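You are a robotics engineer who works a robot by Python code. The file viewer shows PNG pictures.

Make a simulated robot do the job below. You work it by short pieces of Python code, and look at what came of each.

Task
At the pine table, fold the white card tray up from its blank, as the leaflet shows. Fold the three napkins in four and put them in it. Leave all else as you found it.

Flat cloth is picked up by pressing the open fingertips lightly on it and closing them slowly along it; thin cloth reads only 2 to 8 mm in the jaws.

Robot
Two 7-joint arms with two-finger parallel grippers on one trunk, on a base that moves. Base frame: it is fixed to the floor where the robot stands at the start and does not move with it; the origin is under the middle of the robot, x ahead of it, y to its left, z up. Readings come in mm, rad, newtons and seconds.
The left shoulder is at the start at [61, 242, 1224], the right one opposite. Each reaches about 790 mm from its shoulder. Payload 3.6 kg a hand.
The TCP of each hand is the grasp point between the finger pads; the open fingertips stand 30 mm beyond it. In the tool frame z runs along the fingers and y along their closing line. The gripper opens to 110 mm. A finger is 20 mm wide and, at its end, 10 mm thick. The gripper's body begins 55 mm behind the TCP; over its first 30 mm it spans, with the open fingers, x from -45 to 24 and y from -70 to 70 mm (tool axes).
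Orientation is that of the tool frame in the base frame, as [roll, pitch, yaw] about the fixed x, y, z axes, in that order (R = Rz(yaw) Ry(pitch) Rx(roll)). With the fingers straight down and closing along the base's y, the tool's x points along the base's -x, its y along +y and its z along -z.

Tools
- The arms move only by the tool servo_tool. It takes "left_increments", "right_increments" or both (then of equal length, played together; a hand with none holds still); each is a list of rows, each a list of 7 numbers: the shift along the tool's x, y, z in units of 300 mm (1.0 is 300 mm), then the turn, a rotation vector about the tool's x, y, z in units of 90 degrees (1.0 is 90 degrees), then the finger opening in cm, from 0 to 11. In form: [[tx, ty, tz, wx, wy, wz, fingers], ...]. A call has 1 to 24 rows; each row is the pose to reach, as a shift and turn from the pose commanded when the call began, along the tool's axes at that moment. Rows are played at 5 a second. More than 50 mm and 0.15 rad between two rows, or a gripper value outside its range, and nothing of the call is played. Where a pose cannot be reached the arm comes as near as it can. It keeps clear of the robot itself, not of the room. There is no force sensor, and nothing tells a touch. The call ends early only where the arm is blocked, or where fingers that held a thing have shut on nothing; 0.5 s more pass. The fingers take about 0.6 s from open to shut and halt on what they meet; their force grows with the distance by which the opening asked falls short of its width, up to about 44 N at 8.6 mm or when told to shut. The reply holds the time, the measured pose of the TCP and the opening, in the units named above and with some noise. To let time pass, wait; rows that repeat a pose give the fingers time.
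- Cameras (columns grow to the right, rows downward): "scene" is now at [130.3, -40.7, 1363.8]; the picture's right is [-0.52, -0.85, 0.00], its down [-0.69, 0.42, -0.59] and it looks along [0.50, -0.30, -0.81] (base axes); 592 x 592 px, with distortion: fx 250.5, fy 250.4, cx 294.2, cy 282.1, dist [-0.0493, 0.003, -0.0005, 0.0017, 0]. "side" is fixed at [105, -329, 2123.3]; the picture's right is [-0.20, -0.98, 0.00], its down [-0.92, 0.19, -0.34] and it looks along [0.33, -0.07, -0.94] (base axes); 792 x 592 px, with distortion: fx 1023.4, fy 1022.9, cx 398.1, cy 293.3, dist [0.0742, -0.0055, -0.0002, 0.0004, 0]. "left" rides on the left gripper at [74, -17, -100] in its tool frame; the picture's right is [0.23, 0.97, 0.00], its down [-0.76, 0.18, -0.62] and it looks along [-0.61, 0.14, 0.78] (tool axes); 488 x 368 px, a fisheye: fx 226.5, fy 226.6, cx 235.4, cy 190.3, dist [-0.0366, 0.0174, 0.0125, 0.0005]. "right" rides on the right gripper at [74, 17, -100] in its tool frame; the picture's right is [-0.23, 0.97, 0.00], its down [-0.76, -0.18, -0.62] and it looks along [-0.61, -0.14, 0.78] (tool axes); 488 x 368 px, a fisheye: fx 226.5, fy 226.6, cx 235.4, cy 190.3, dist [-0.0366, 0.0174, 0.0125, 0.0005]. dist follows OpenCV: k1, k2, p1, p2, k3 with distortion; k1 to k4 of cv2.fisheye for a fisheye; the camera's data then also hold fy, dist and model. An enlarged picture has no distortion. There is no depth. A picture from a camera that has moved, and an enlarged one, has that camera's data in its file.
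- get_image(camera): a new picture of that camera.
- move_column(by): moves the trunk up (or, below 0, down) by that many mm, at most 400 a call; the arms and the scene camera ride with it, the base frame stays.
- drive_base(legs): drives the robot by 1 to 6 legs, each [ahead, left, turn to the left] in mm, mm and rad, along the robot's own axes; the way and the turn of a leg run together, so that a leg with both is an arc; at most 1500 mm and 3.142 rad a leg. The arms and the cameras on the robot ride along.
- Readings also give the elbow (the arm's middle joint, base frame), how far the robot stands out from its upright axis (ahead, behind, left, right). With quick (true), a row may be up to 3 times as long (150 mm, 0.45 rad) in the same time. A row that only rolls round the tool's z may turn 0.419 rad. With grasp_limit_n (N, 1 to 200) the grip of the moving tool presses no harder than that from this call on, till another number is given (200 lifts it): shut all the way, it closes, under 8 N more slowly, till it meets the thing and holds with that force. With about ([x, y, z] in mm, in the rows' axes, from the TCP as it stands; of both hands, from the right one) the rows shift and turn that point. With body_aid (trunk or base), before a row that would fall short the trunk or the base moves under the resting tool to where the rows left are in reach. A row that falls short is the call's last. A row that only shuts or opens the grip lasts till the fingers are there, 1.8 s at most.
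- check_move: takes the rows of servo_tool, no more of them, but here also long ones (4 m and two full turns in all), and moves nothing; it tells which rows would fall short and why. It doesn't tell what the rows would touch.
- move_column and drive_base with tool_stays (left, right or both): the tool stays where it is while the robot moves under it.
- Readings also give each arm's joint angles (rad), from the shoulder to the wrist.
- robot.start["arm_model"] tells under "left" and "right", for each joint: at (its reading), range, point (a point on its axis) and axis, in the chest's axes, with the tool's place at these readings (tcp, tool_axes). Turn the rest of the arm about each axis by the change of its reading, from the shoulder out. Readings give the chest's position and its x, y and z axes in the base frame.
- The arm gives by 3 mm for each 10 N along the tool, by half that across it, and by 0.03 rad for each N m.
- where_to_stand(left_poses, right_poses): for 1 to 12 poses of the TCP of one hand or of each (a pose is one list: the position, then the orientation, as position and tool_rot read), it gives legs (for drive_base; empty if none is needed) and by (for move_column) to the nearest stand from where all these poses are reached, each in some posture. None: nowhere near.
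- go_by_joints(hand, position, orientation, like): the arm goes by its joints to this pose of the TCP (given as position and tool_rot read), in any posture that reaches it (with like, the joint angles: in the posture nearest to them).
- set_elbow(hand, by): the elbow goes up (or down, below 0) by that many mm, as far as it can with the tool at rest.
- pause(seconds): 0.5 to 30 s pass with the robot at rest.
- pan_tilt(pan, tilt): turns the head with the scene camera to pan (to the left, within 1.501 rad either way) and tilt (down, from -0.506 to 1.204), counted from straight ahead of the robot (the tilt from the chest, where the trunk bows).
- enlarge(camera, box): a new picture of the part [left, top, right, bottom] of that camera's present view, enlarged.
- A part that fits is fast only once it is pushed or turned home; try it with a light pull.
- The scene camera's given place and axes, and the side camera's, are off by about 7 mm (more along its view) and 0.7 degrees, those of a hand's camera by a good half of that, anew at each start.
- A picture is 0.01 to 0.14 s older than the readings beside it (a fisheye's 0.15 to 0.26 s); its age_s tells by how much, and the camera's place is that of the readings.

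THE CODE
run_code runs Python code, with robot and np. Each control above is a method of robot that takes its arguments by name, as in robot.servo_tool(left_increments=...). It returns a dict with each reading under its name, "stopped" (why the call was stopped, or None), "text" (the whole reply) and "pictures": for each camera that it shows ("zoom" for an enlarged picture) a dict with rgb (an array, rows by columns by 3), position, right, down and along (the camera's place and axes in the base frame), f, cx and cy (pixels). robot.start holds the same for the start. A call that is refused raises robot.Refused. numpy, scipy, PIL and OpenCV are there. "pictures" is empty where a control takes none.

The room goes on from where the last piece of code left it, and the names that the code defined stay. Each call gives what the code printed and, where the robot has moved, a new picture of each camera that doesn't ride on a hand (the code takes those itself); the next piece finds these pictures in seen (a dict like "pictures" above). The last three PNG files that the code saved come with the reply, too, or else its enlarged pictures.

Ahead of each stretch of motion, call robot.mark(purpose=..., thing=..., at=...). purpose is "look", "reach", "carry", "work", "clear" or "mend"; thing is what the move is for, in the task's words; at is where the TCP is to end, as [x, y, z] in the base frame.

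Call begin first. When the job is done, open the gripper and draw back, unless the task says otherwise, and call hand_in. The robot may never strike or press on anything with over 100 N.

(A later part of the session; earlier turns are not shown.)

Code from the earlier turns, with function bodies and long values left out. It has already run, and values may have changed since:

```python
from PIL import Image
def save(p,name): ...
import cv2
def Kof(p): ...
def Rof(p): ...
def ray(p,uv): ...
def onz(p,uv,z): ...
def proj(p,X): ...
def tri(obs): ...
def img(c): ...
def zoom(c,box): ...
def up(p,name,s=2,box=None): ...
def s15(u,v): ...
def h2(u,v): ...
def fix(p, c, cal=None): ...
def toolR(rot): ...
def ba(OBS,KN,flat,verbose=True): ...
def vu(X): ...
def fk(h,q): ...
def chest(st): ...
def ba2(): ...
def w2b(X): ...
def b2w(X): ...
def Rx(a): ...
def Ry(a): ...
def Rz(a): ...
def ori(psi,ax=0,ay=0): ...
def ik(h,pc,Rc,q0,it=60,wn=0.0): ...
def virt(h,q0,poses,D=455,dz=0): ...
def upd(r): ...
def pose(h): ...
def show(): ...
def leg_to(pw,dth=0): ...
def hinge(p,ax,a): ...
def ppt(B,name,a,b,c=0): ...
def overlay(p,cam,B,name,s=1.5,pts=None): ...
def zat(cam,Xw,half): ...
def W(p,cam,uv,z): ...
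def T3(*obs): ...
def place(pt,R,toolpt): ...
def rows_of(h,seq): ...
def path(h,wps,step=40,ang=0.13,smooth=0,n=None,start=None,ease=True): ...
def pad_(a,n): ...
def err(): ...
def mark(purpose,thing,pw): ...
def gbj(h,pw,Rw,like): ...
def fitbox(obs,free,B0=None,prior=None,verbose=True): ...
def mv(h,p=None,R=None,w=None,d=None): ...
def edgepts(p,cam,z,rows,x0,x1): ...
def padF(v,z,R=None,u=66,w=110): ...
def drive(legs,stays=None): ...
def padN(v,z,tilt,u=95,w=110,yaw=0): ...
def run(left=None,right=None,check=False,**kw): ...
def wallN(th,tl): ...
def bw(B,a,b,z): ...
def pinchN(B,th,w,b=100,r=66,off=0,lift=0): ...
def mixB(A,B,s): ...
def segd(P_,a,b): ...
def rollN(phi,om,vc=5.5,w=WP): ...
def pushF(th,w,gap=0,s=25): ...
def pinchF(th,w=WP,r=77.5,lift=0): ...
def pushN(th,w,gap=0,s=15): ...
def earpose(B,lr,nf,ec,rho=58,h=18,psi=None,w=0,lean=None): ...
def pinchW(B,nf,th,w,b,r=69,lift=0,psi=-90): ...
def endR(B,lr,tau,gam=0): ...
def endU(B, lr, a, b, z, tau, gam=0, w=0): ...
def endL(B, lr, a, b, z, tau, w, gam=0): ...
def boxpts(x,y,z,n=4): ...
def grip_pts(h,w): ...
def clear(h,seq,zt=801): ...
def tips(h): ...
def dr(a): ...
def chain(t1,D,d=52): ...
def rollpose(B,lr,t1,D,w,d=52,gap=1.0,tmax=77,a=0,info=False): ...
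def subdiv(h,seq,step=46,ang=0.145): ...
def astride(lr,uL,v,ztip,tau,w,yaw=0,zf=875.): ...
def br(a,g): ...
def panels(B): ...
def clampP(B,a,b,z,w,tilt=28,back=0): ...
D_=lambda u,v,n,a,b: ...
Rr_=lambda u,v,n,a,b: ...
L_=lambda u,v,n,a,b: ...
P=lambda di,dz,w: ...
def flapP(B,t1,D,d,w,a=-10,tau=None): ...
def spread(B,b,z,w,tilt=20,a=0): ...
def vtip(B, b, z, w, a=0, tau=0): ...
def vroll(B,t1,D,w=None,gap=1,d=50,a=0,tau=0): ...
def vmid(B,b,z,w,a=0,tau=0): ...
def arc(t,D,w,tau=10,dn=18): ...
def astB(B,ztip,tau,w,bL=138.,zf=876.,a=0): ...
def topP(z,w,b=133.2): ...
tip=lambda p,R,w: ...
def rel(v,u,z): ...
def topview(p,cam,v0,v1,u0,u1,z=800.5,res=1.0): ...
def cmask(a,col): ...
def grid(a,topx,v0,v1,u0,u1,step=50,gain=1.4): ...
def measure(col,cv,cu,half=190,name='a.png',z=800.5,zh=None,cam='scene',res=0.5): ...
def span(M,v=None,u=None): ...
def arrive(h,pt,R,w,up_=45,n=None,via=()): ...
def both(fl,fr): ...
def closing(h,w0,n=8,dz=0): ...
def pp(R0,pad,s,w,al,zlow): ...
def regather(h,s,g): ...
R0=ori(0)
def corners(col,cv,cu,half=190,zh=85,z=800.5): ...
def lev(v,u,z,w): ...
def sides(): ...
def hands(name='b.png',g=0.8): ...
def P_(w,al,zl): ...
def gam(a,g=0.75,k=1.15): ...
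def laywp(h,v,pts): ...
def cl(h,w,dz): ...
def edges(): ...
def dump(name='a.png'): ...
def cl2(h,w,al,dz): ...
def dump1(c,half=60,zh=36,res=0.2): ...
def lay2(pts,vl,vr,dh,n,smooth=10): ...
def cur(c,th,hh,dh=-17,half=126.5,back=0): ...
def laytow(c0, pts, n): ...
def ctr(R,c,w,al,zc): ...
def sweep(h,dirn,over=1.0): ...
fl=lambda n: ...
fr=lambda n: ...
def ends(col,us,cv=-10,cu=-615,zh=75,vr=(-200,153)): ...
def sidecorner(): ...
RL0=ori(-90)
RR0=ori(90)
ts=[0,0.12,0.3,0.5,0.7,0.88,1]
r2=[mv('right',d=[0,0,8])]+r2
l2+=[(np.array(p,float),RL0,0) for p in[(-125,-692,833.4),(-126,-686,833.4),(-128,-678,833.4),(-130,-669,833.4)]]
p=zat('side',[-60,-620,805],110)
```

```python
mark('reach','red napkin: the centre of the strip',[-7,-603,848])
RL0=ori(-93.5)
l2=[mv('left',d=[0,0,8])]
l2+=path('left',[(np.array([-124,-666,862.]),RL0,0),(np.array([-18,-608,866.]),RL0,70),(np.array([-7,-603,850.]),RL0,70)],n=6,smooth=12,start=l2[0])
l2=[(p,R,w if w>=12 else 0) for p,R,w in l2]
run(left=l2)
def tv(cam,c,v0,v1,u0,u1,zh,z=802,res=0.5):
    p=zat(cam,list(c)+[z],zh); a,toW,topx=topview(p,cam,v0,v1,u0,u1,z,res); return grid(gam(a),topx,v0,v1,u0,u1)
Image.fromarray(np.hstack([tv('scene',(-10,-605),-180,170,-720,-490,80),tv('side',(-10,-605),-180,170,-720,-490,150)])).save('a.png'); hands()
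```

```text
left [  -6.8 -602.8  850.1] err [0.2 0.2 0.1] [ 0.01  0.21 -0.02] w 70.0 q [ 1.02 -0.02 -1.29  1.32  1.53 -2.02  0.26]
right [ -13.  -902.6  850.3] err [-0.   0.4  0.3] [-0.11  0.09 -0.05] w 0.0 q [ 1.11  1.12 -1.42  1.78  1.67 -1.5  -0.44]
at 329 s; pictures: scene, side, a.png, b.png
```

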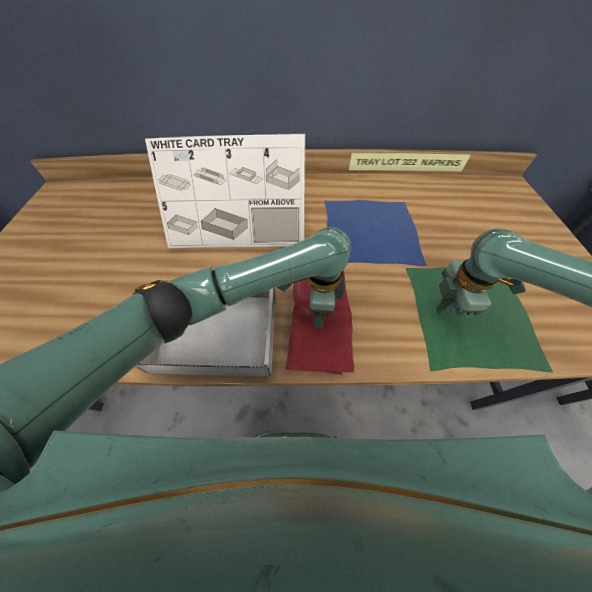

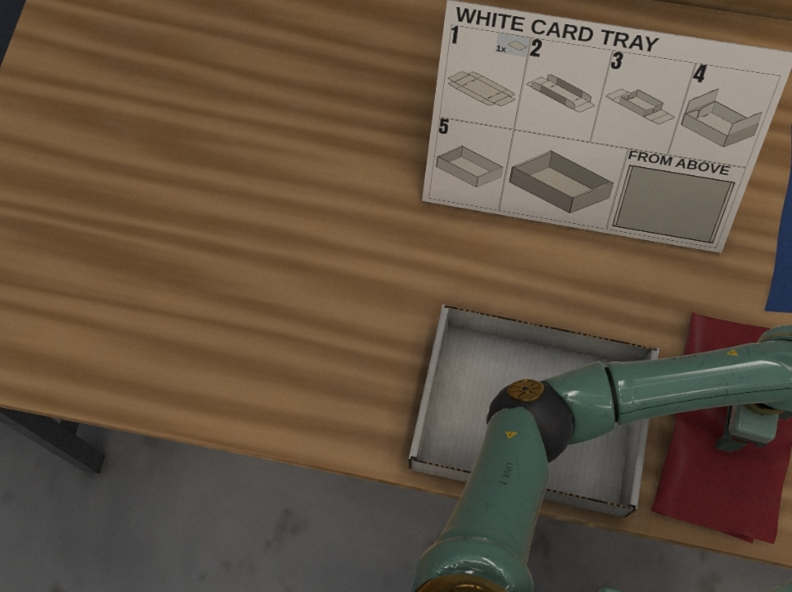

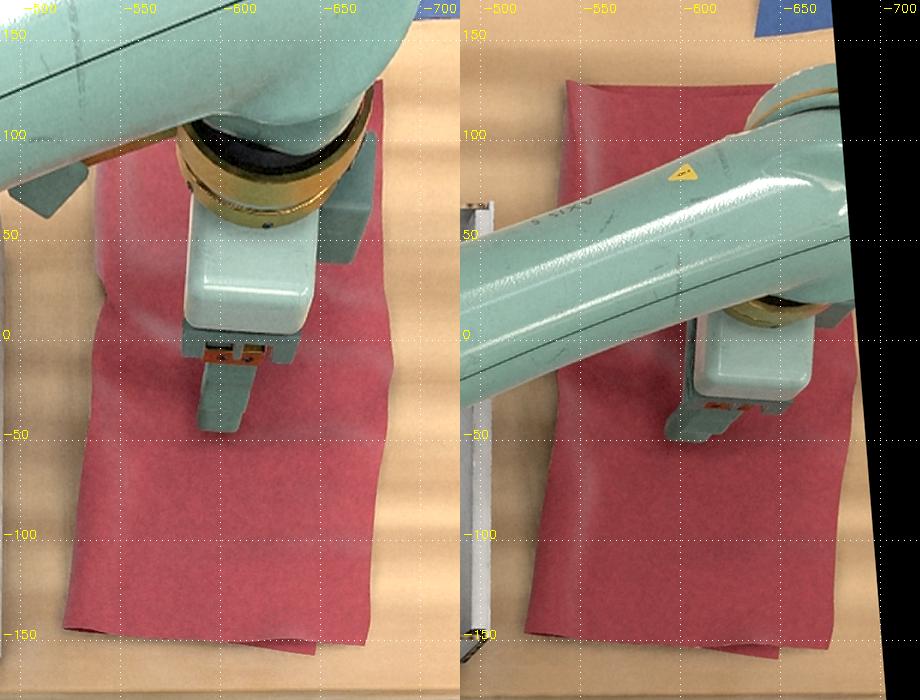

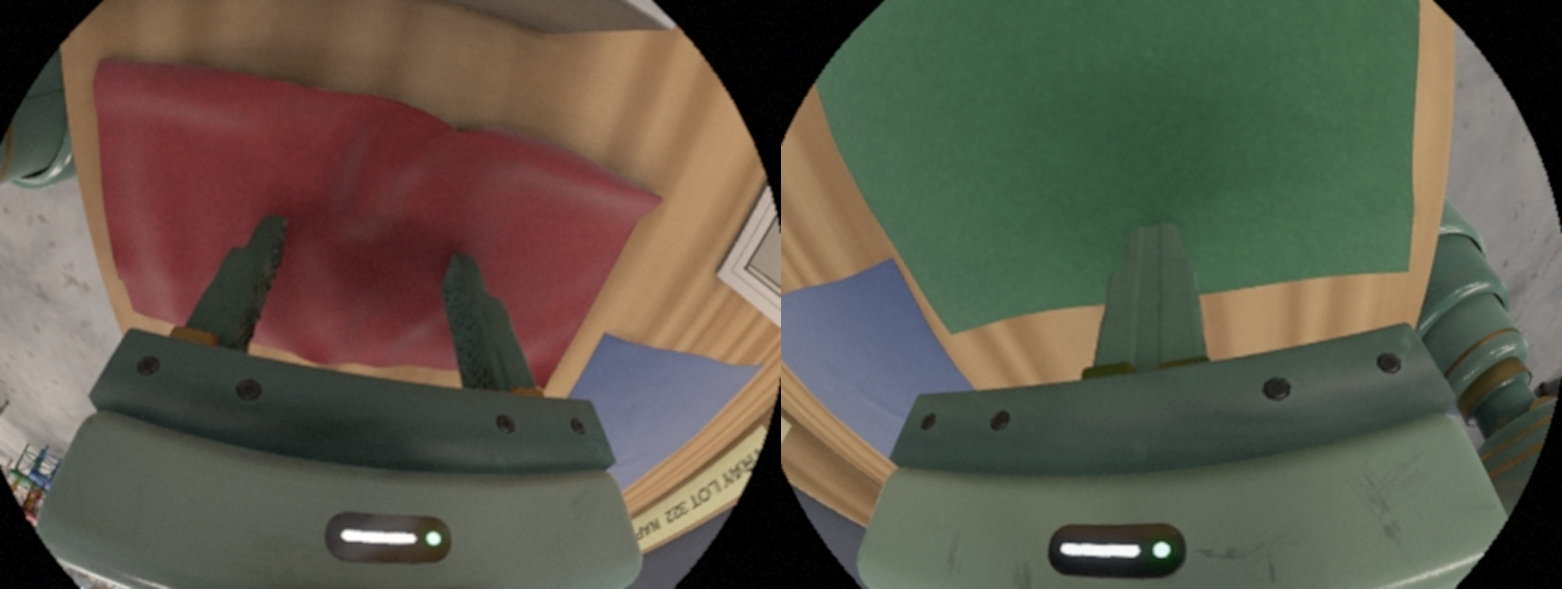

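```python
mark('work','red napkin: pinch up the middle of the strip',[-11,-604,833])
cL=(-11,-604.5)
run(left=[ctr(RL0,cL,70,0.0,805.6+d) for d in(6,1,-2.8)],grasp_limit_n=7.5)
def both_tv(): return np.hstack([tv('scene',(-10,-605),-180,170,-720,-490,80),tv('side',(-10,-605),-180,170,-720,-490,150)])
def edge_v(cam,col,u,v0,v1,far,zh=40,z=802):
    p=zat(cam,[(v0+v1)/2,u,z],zh); a,toW,topx=topview(p,cam,v0,v1,u-4,u+4,z,0.25)
    hsv=cv2.cvtColor(cv2.GaussianBlur(a,(5,5),0),cv2.COLOR_RGB2HSV).astype(int); H,S_=hsv[...,0]*2,hsv[...,1]
    m={'red':((H>325)|(H<8))&(S_>80),'green':(H>105)&(H<152)&(S_>70),'blue':(H>205)&(H<245)&(S_>80)}[col]
    ys=np.nonzero(m.mean(1)>0.5)[0]
    return None if len(ys)==0 else round(v1-0.25*(ys.min() if far else ys.max()),1)
def nf(col,u=-600): return edge_v('side',col,u,-185,-80,False),edge_v('side',col,u,70,148,True)
n0=nf('red')
run(left=[mv('left',w=w) for w in(65,60,55,50)])
n1=nf('red'); print(n0,n1); Image.fromarray(both_tv()).save('a.png'); hands()
```

```text
left [ -10.9 -604.2  835.4] err [0.1 0.3 2.6] [-0.01 -0.21  0.04] w 70.0 q [ 1.   -0.03 -1.3   1.3   1.48 -1.97  0.24]
right [ -13.1 -902.4  850.7] err [-0.1  0.6  0.7] [-0.11  0.03  0.07] w 0.0 q [ 1.11  1.12 -1.42  1.78  1.67 -1.5  -0.44]
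left [ -10.9 -604.7  835.3] err [ 0.1 -0.2  2.5] [ 0.09 -0.38 -0.07] w 47.9 q [ 1.   -0.03 -1.31  1.3   1.48 -1.98  0.24]
right [ -13.  -902.6  850.4] err [-0.   0.4  0.4] [-0.11  0.09 -0.05] w 0.0 q [ 1.11  1.12 -1.42  1.78  1.67 -1.5  -0.44]
(np.float64(-153.0), np.float64(126.8)) (np.float64(-142.8), np.float64(117.5))
at 337 s; pictures: scene, side, a.png, b.png
```

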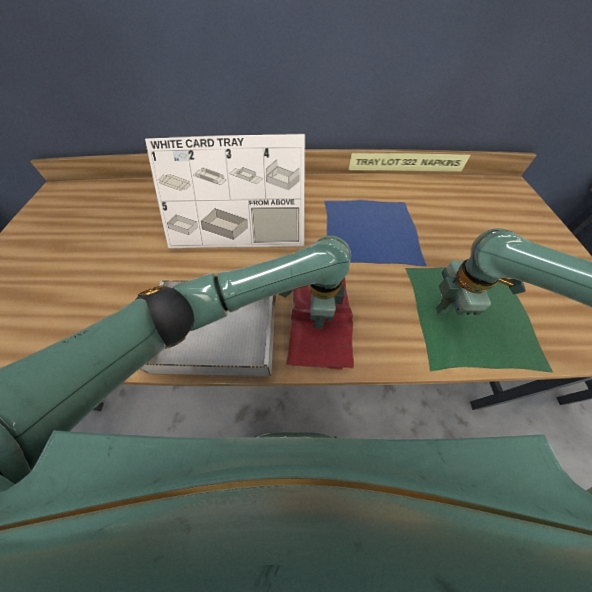

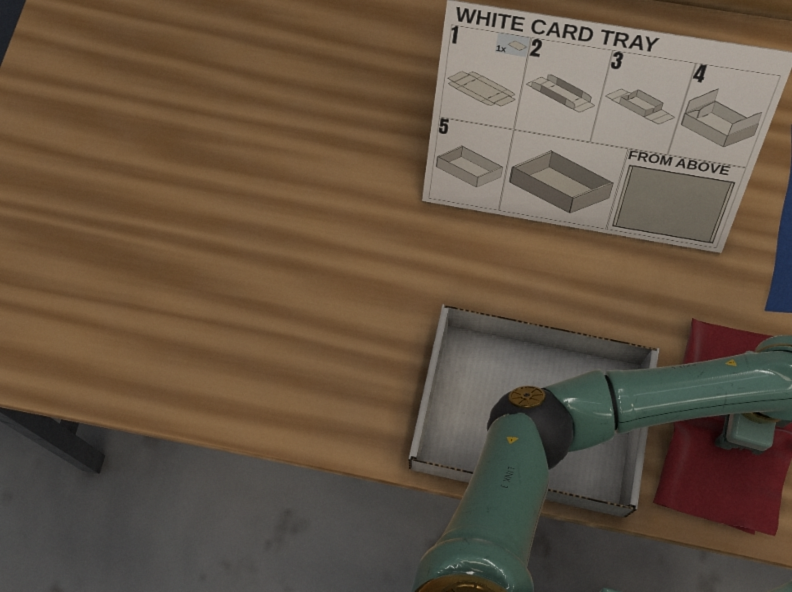

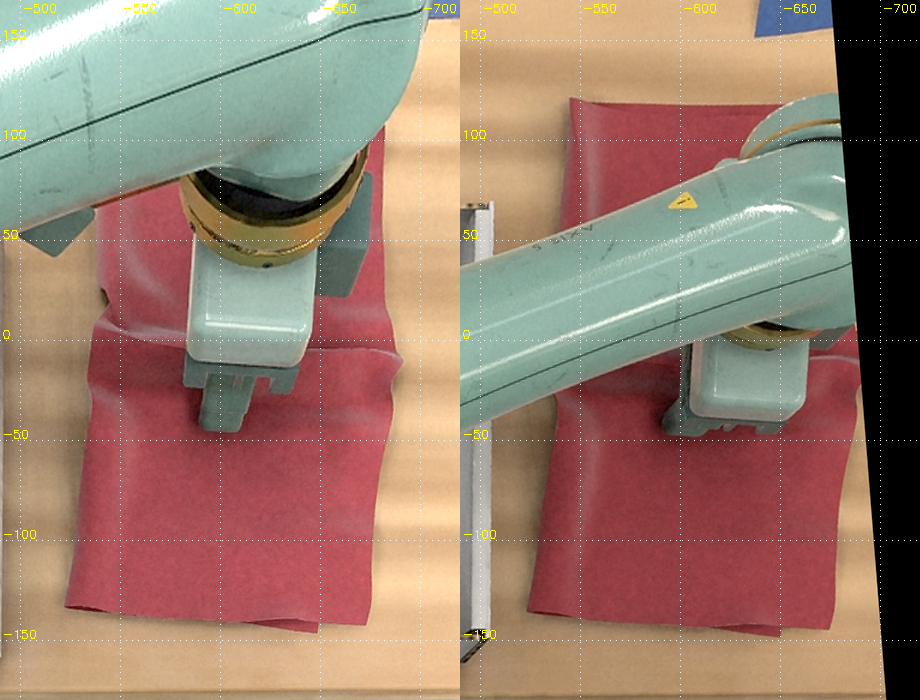

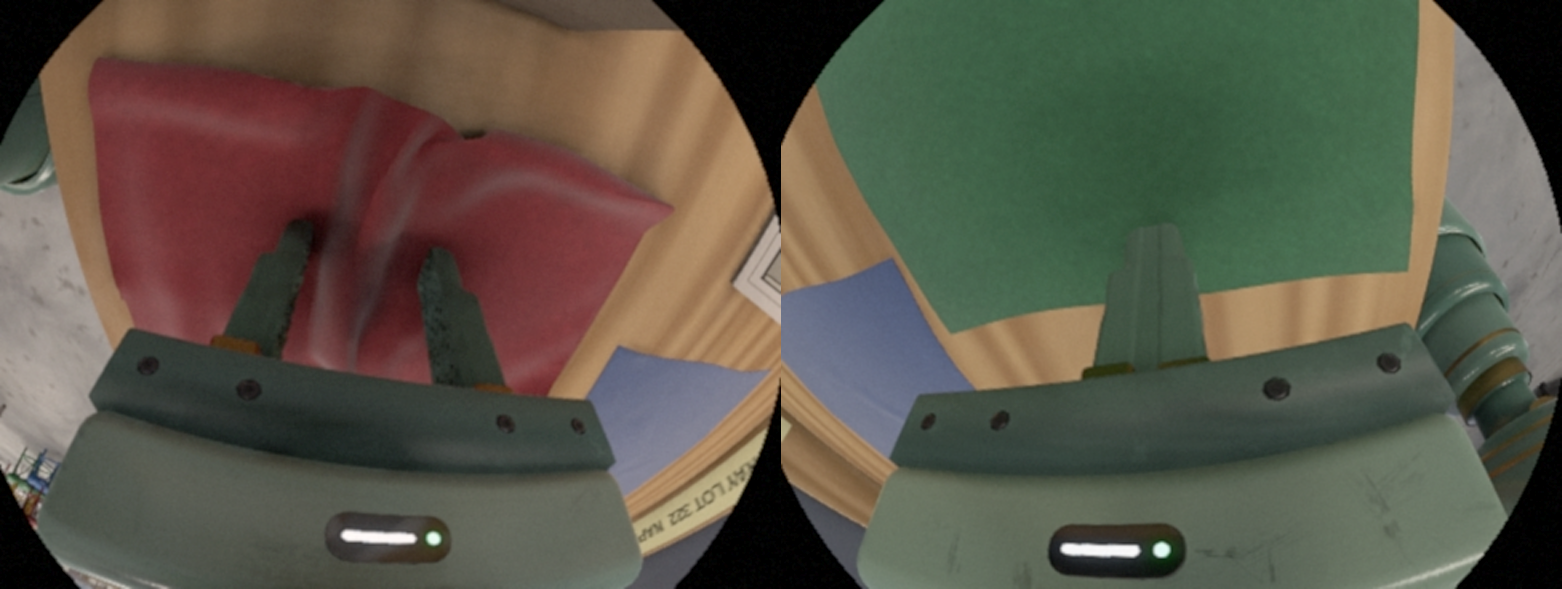

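```python
run(left=[mv('left',w=w) for w in(43,37,31,25,19,13)])
n2=nf('red'); print(n1,n2); Image.fromarray(both_tv()).save('a.png'); hands()
```

```text
left [ -10.3 -604.3  835.4] err [0.7 0.2 2.6] [-0.31 -0.36 -0.13] w 13.9 q [ 1.   -0.03 -1.3   1.31  1.48 -1.97  0.23]
right [ -12.9 -902.5  850.4] err [0.1 0.5 0.4] [-0.11  0.09 -0.05] w 0.0 q [ 1.11  1.12 -1.42  1.78  1.67 -1.5  -0.44]
(np.float64(-142.8), np.float64(117.5)) (np.float64(-128.2), np.float64(102.8))
at 340 s; pictures: scene, side, a.png, b.png
```

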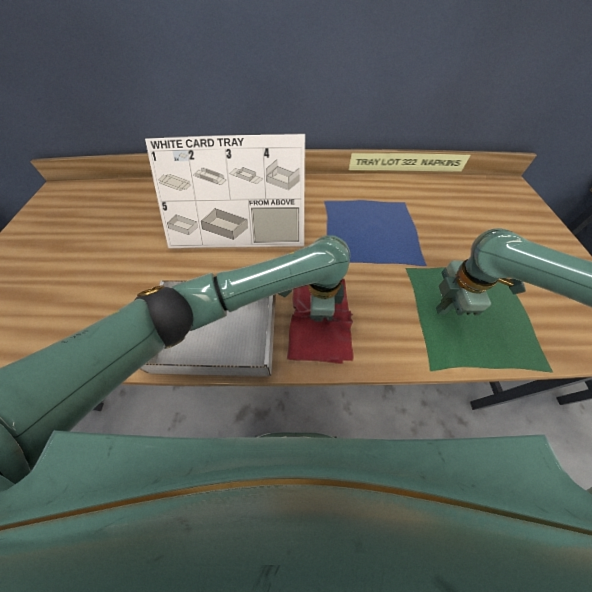

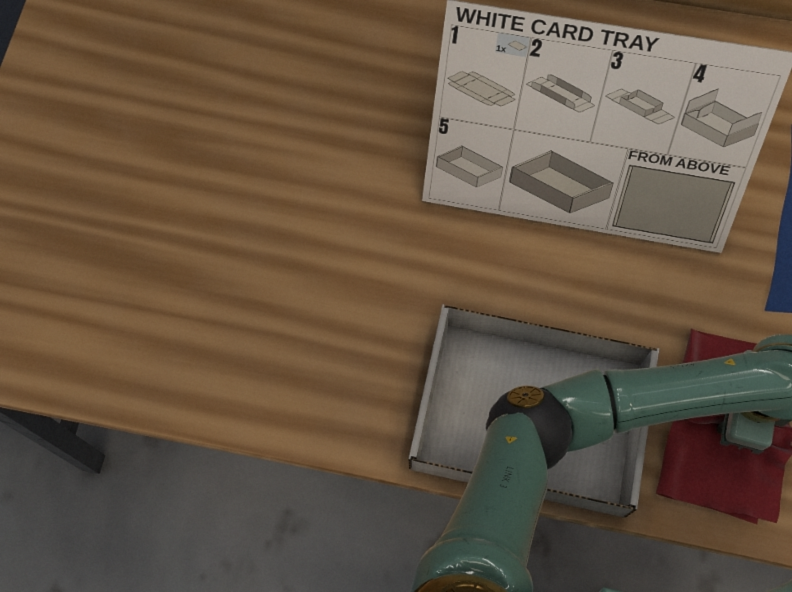

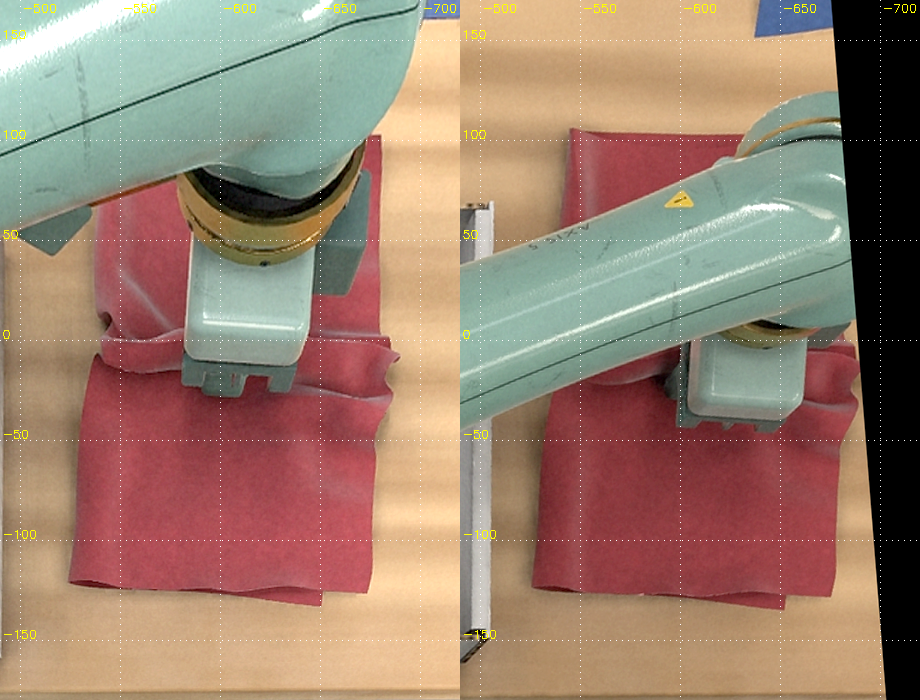

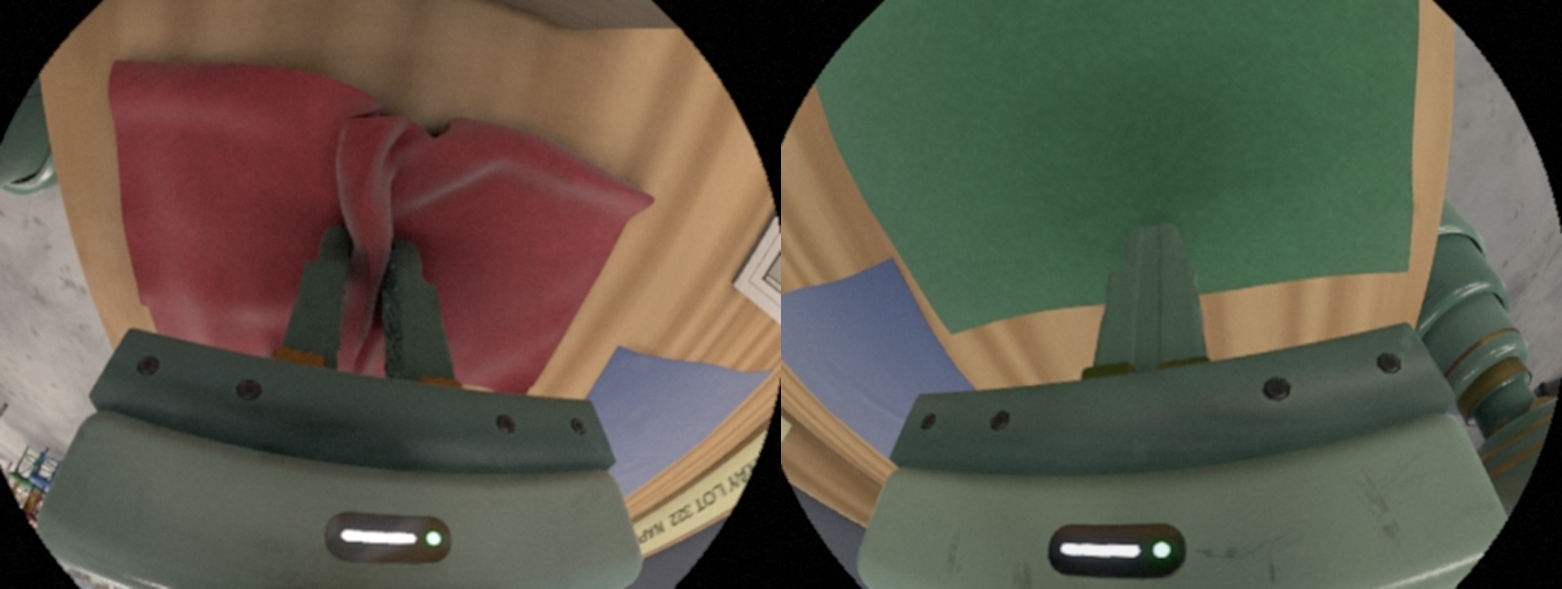

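```python
run(left=[mv('left',w=8),mv('left',w=2)],grasp_limit_n=7.5)
n3=nf('red'); print(n2,n3); Image.fromarray(both_tv()).save('a.png'); hands()
```

```text
left [ -10.4 -604.3  835.3] err [0.6 0.2 2.5] [-0.13 -0.2  -0.13] w 2.6 q [ 1.   -0.03 -1.3   1.3   1.48 -1.97  0.23]
right [ -13.  -902.6  850.5] err [-0.   0.4  0.5] [-0.11 -0.03 -0.05] w 0.0 q [ 1.11  1.12 -1.42  1.78  1.67 -1.5  -0.44]
(np.float64(-128.2), np.float64(102.8)) (np.float64(-125.0), np.float64(98.0))
at 342 s; pictures: scene, side, a.png, b.png
```

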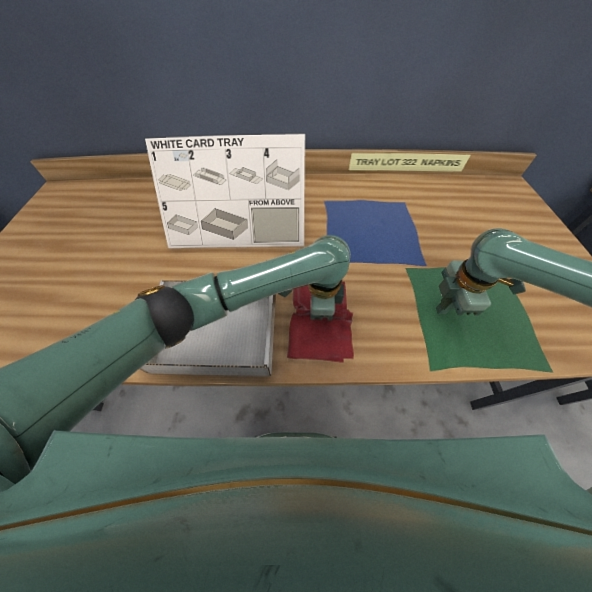

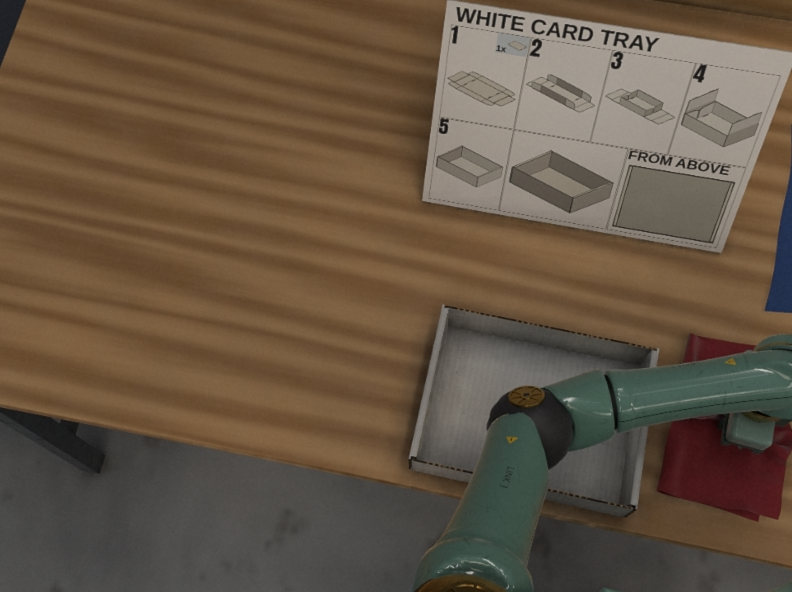

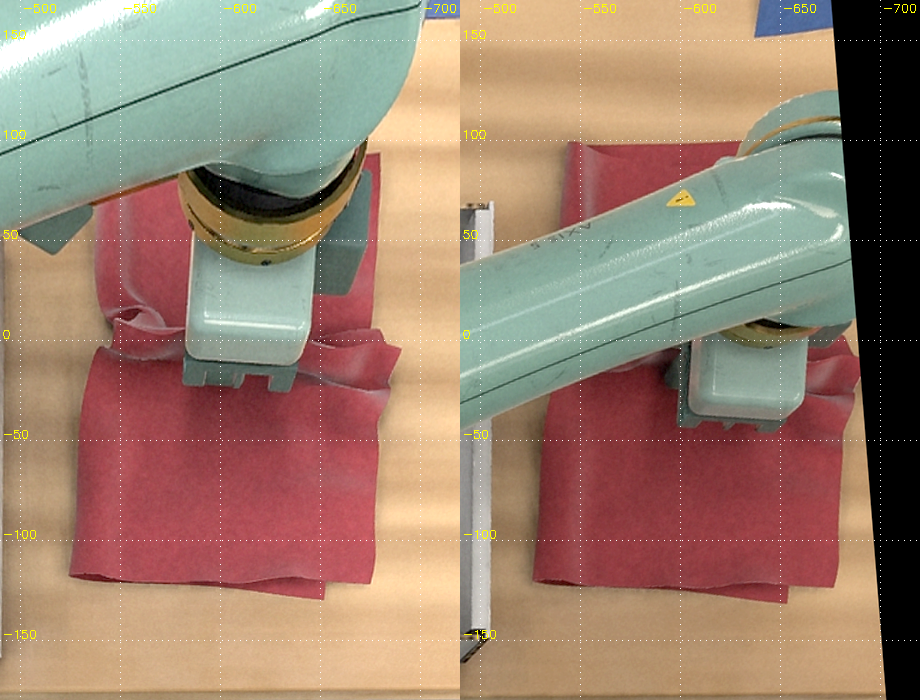

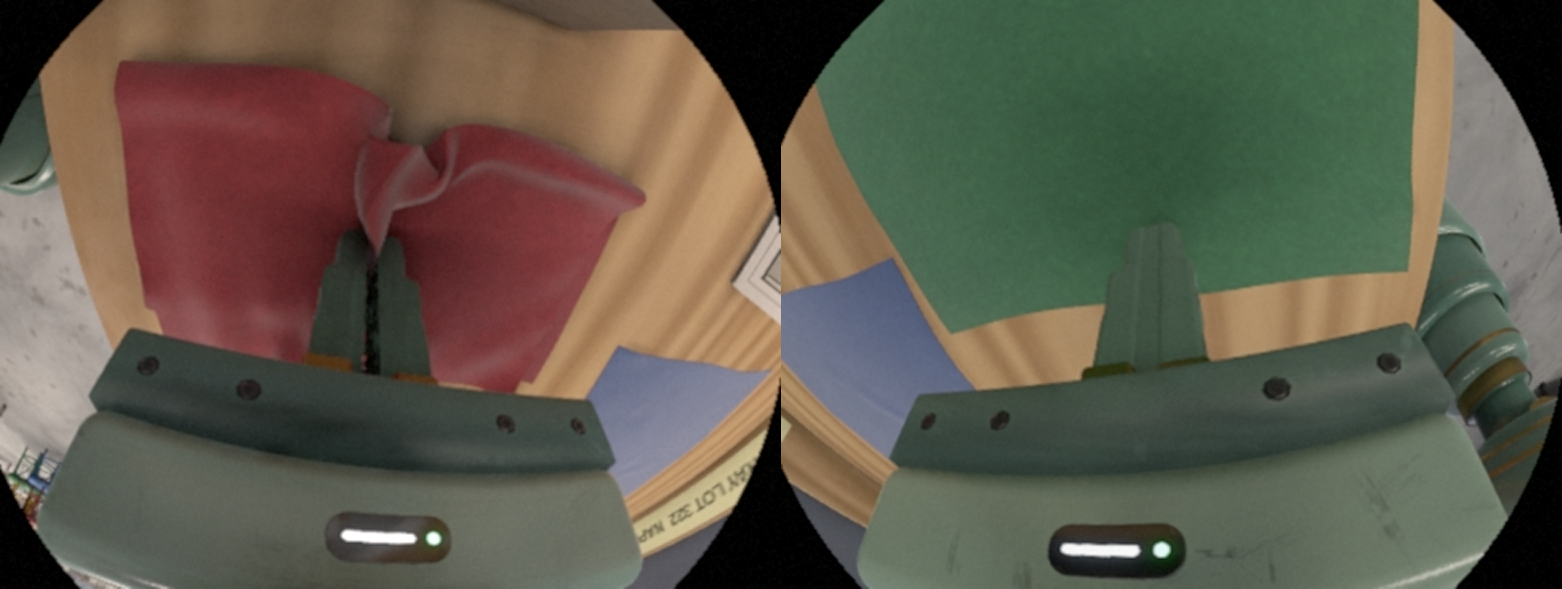

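```python
mark('work','red napkin: lift the strip so that it hangs in four',[-11,-604,985])
l2=path('left',[mv('left',d=[0,0,150])],n=7)
run(left=l2)
p=zat('scene',[-11,-604,890],50); Image.fromarray(gam(p['rgb'])).save('a.png'); hands()
p=zat('side',[-10,-600,890],90); Image.fromarray(gam(p['rgb'])).save('c.png')
```

```text
left [ -10.9 -604.1  982.9] err [0.1 0.4 0.1] [-0.01 -0.09 -0.13] w 3.0 q [ 1.31  0.   -1.29  1.52  1.99 -2.28  0.6 ]
right [ -12.8 -902.5  850.3] err [0.2 0.5 0.3] [-0.11  0.09  0.07] w 0.0 q [ 1.11  1.12 -1.42  1.78  1.67 -1.5  -0.44]
at 344 s; pictures: scene, side, a.png, b.png, c.png
```

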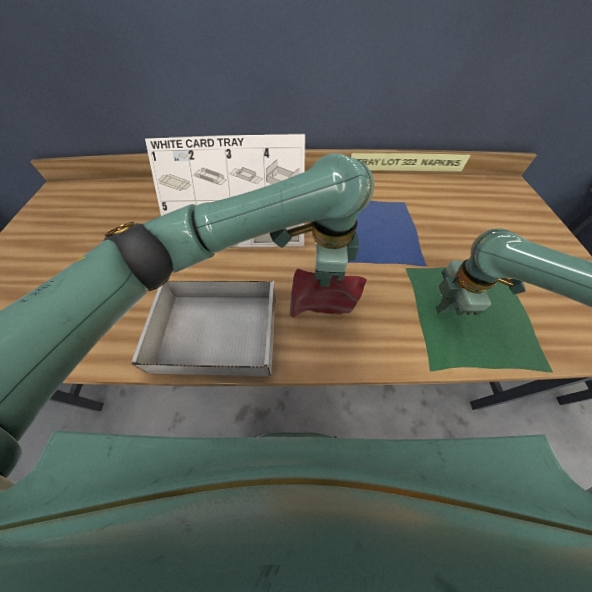

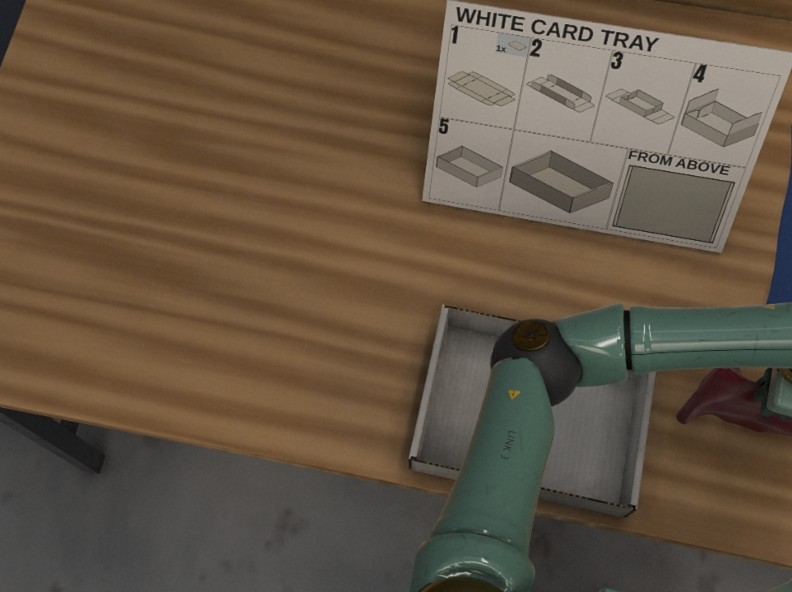

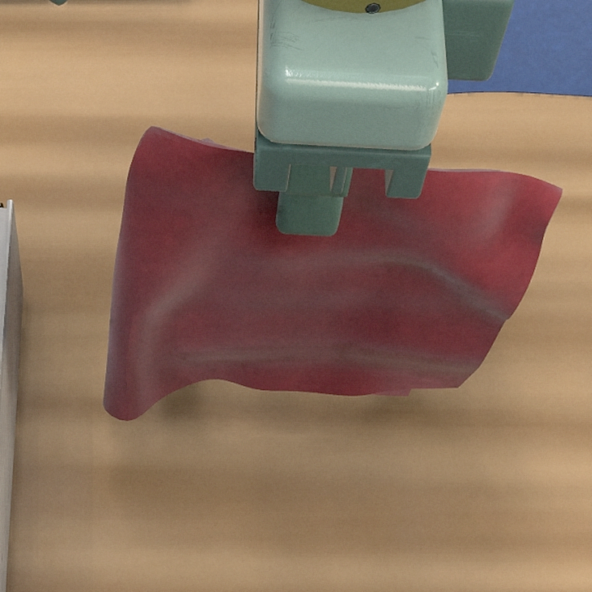

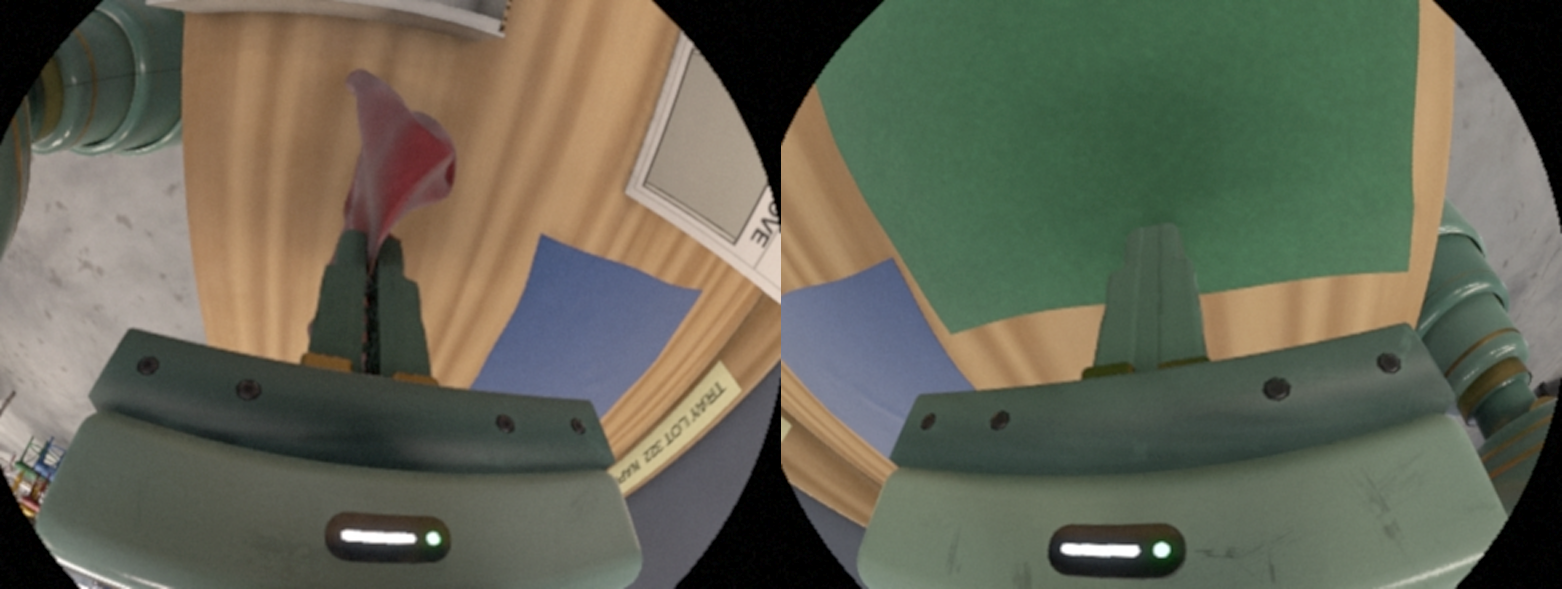

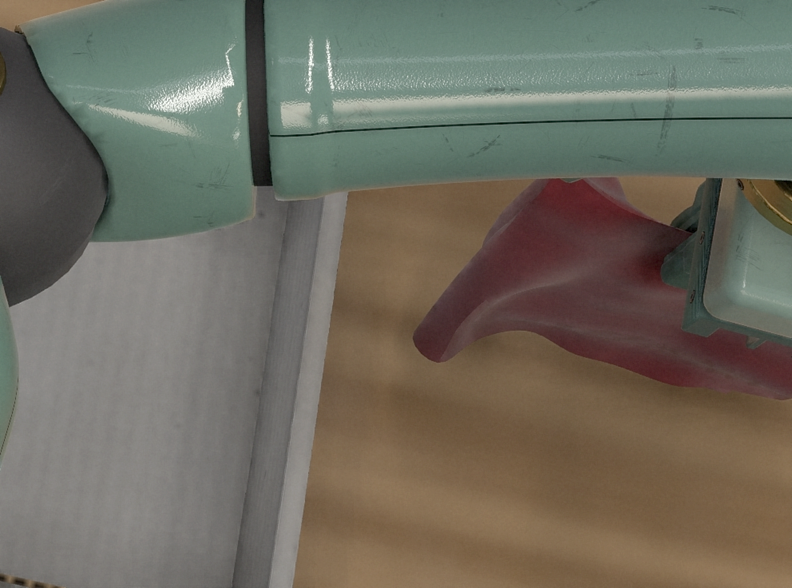

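```python
mark('carry','red napkin: into the tray',[-59,-440,1010])
l2=path('left',[(np.array([-15,-590,1048.]),ori(-80),2),(np.array([-55,-460,1052.]),ori(-8),2),(np.array([-60,-440,1020.]),R0,2)],smooth=30,ang=0.145)
print(len(l2))
run(left=l2)
p=zat('scene',[-59,-420,900],60); Image.fromarray(gam(p['rgb'])).save('a.png'); hands()
p=zat('side',[-59,-400,900],120); Image.fromarray(gam(p['rgb'])).save('c.png')
```

```text
13
left [ -60.1 -438.9 1020.1] err [-0.1  1.1  0.1] [-0.21 -0.23 -0.18] w 3.0 q [ 1.63  0.6  -1.56  2.13  2.14 -1.92  2.15]
right [ -12.8 -902.5  850.4] err [0.2 0.5 0.4] [-0.11  0.09 -0.05] w 0.0 q [ 1.11  1.12 -1.42  1.78  1.67 -1.5  -0.44]
at 350 s; pictures: scene, side, a.png, b.png, c.png
```

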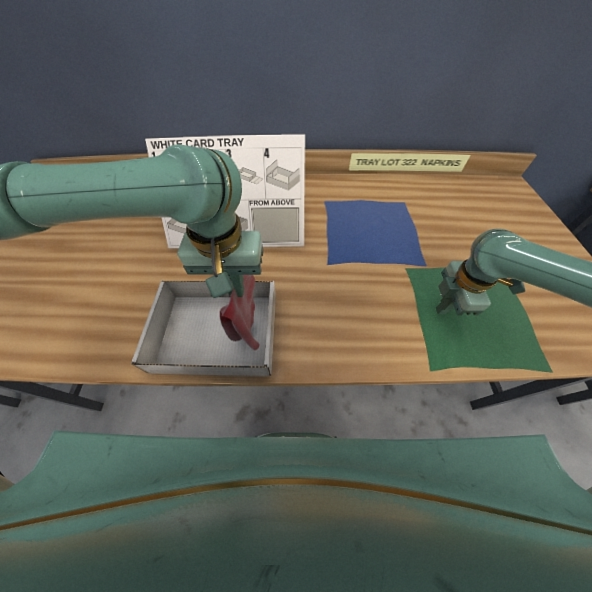

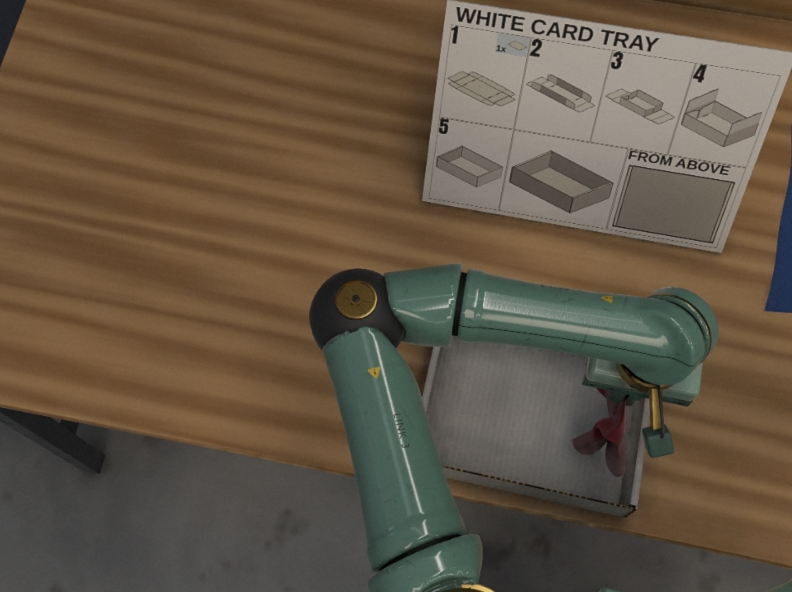

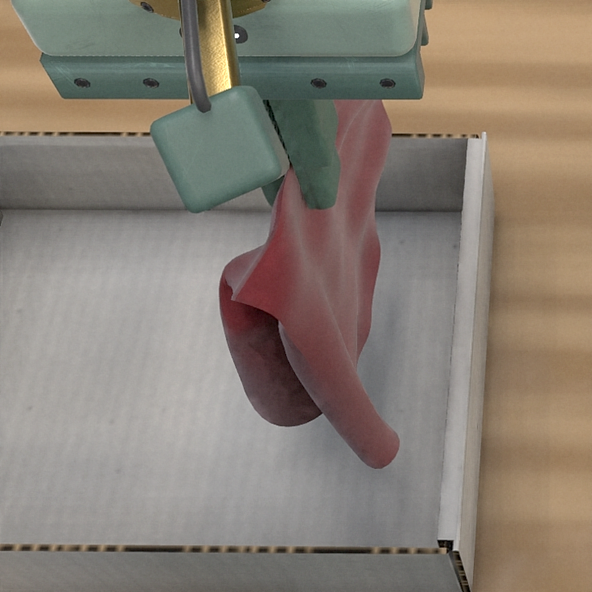

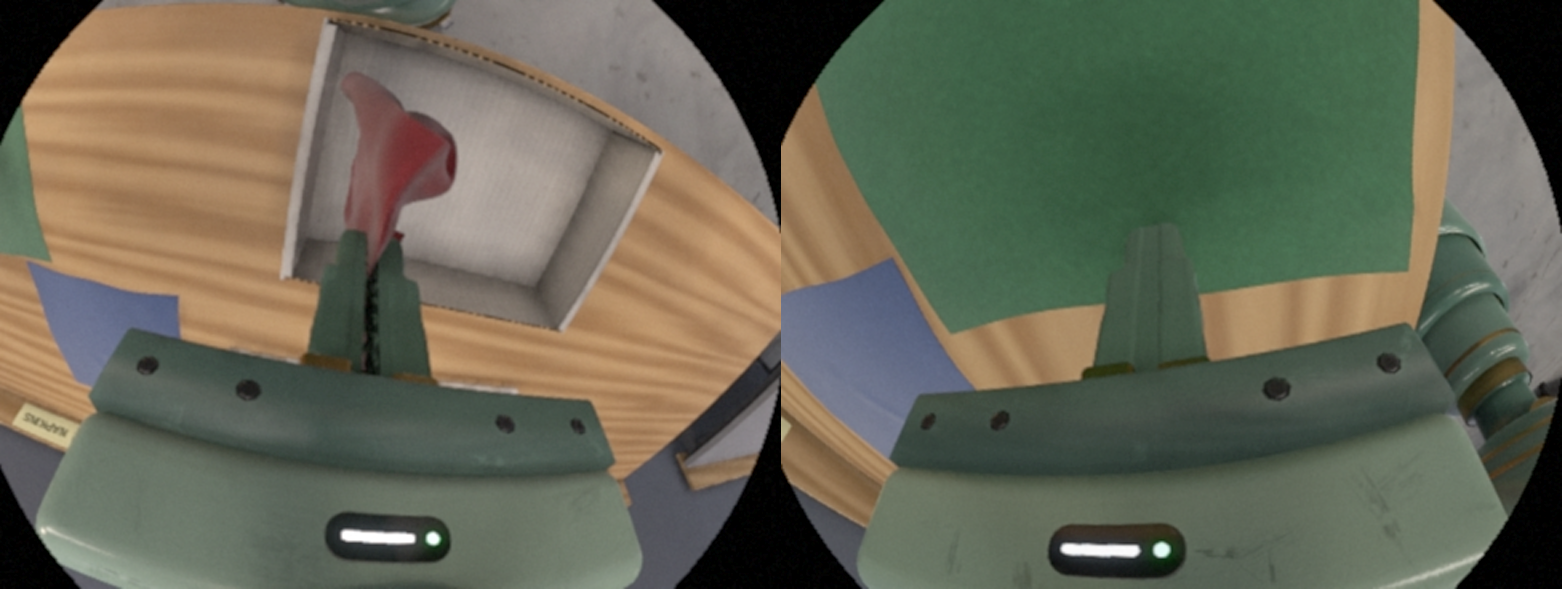

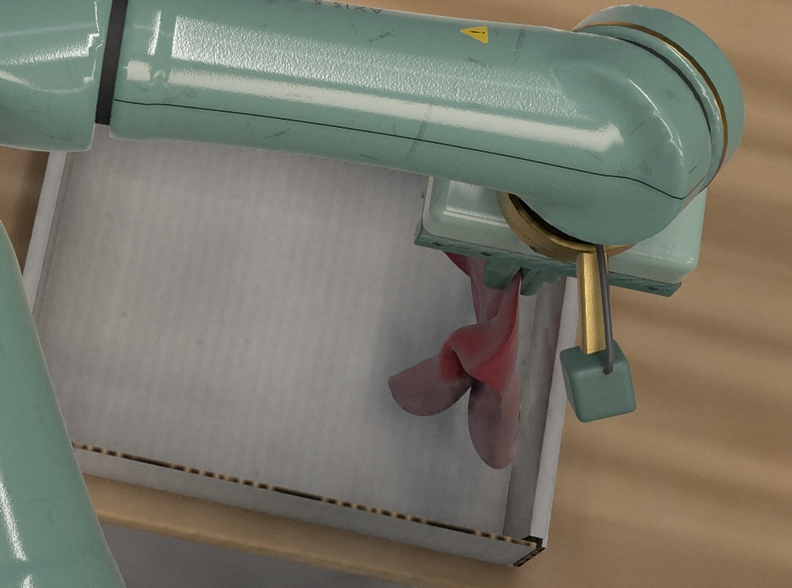

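```python
pa=zat('scene',[-59,-420,900],60); pb=zat('side',[-59,-400,900],120); pl=img('left')
print('left tube',T3((pa,'scene',[288,420]),(pb,'side',[415,400])))
print('right tube',T3((pa,'scene',[381,460]),(pb,'side',[497,460])))
print('centre tip',T3((pa,'scene',[233,298]),(pb,'side',[452,347])))
pz=zoom('left',[190,20,330,180]); Image.fromarray(cv2.resize(gam(pz['rgb'],0.6),None,fx=1.5,fy=1.5)).save('b.png')
pc=zat('side',[-70,-430,920],45); Image.fromarray(gam(pc['rgb'],0.6)).save('c.png')
```

```text
left tube (array([-106.1, -416.9,  879.9]), [1.5, 1.5])
right tube (array([-128.8, -459.6,  891.3]), [0.3, 0.3])
centre tip (array([-101.8, -417.5,  982. ]), [1.0, 1.0])
at 350 s; pictures: b.png, c.png
```

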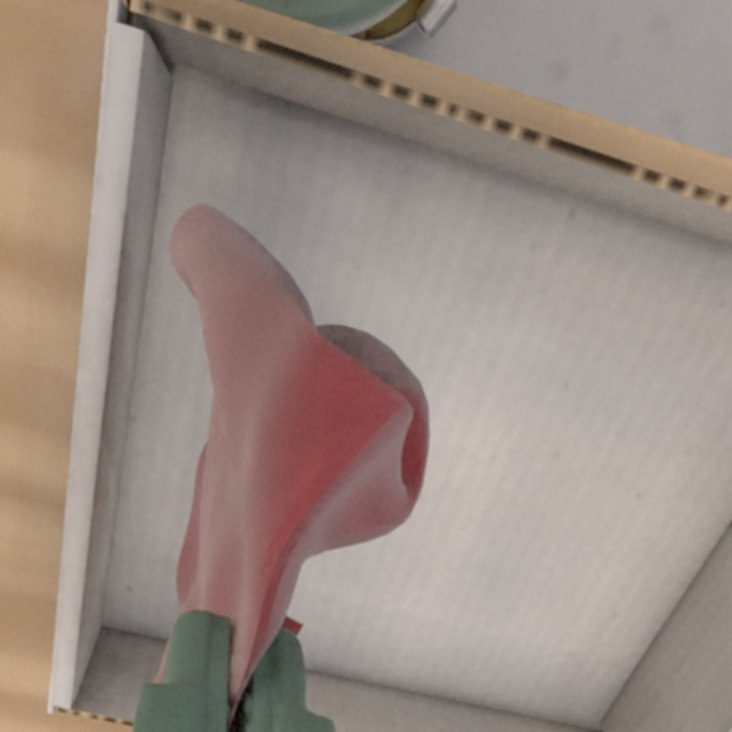

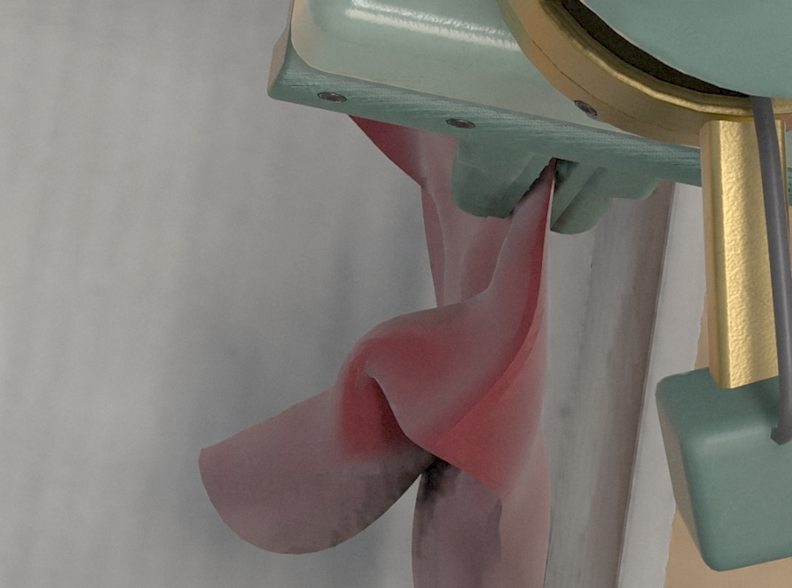

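```python
mark('carry','red napkin: lay it flat in the tray',[-62,-402,843])
ZF=806.6
def tw(u,h,v=-62,w=2): return (np.array([v,u,ZF+30+h]),R0,w)
l2=path('left',[tw(-300,150),tw(-276,130),tw(-282,110),tw(-384,18),tw(-402,8)],n=15,smooth=10)
for s in l2: print(s[0].round(0),end=' ')
run(left=l2)
p=zat('scene',[-59,-350,810],60); Image.fromarray(gam(p['rgb'])).save('a.png'); hands()
p=zat('side',[-59,-350,810],120); Image.fromarray(gam(p['rgb'])).save('c.png')
```

```text
[ -60. -420. 1015.] [ -61. -399. 1010.] [ -61. -377. 1005.] [ -61. -355. 1000.] [ -62. -331.  994.] [ -62. -306.  988.] [ -62. -285.  974.] [ -62. -281.  952.] [ -62. -297.  933.] [ -62. -316.  916.] [ -62. -334.  900.] [ -62. -351.  884.] [ -62. -368.  869.] [ -62. -384.  855.] [ -62. -402.  845.] left [ -61.9 -401.7  844.9] err [0.1 0.3 0.3] [ 0.09 -0.17  0.16] w 3.0 q [ 1.17  0.67 -1.6   1.98  1.57 -1.7   1.87]
right [ -12.8 -902.4  850.4] err [0.2 0.6 0.4] [-0.11  0.09  0.07] w 0.0 q [ 1.11  1.12 -1.42  1.78  1.67 -1.5  -0.44]
at 353 s; pictures: scene, side, a.png, b.png, c.png
```

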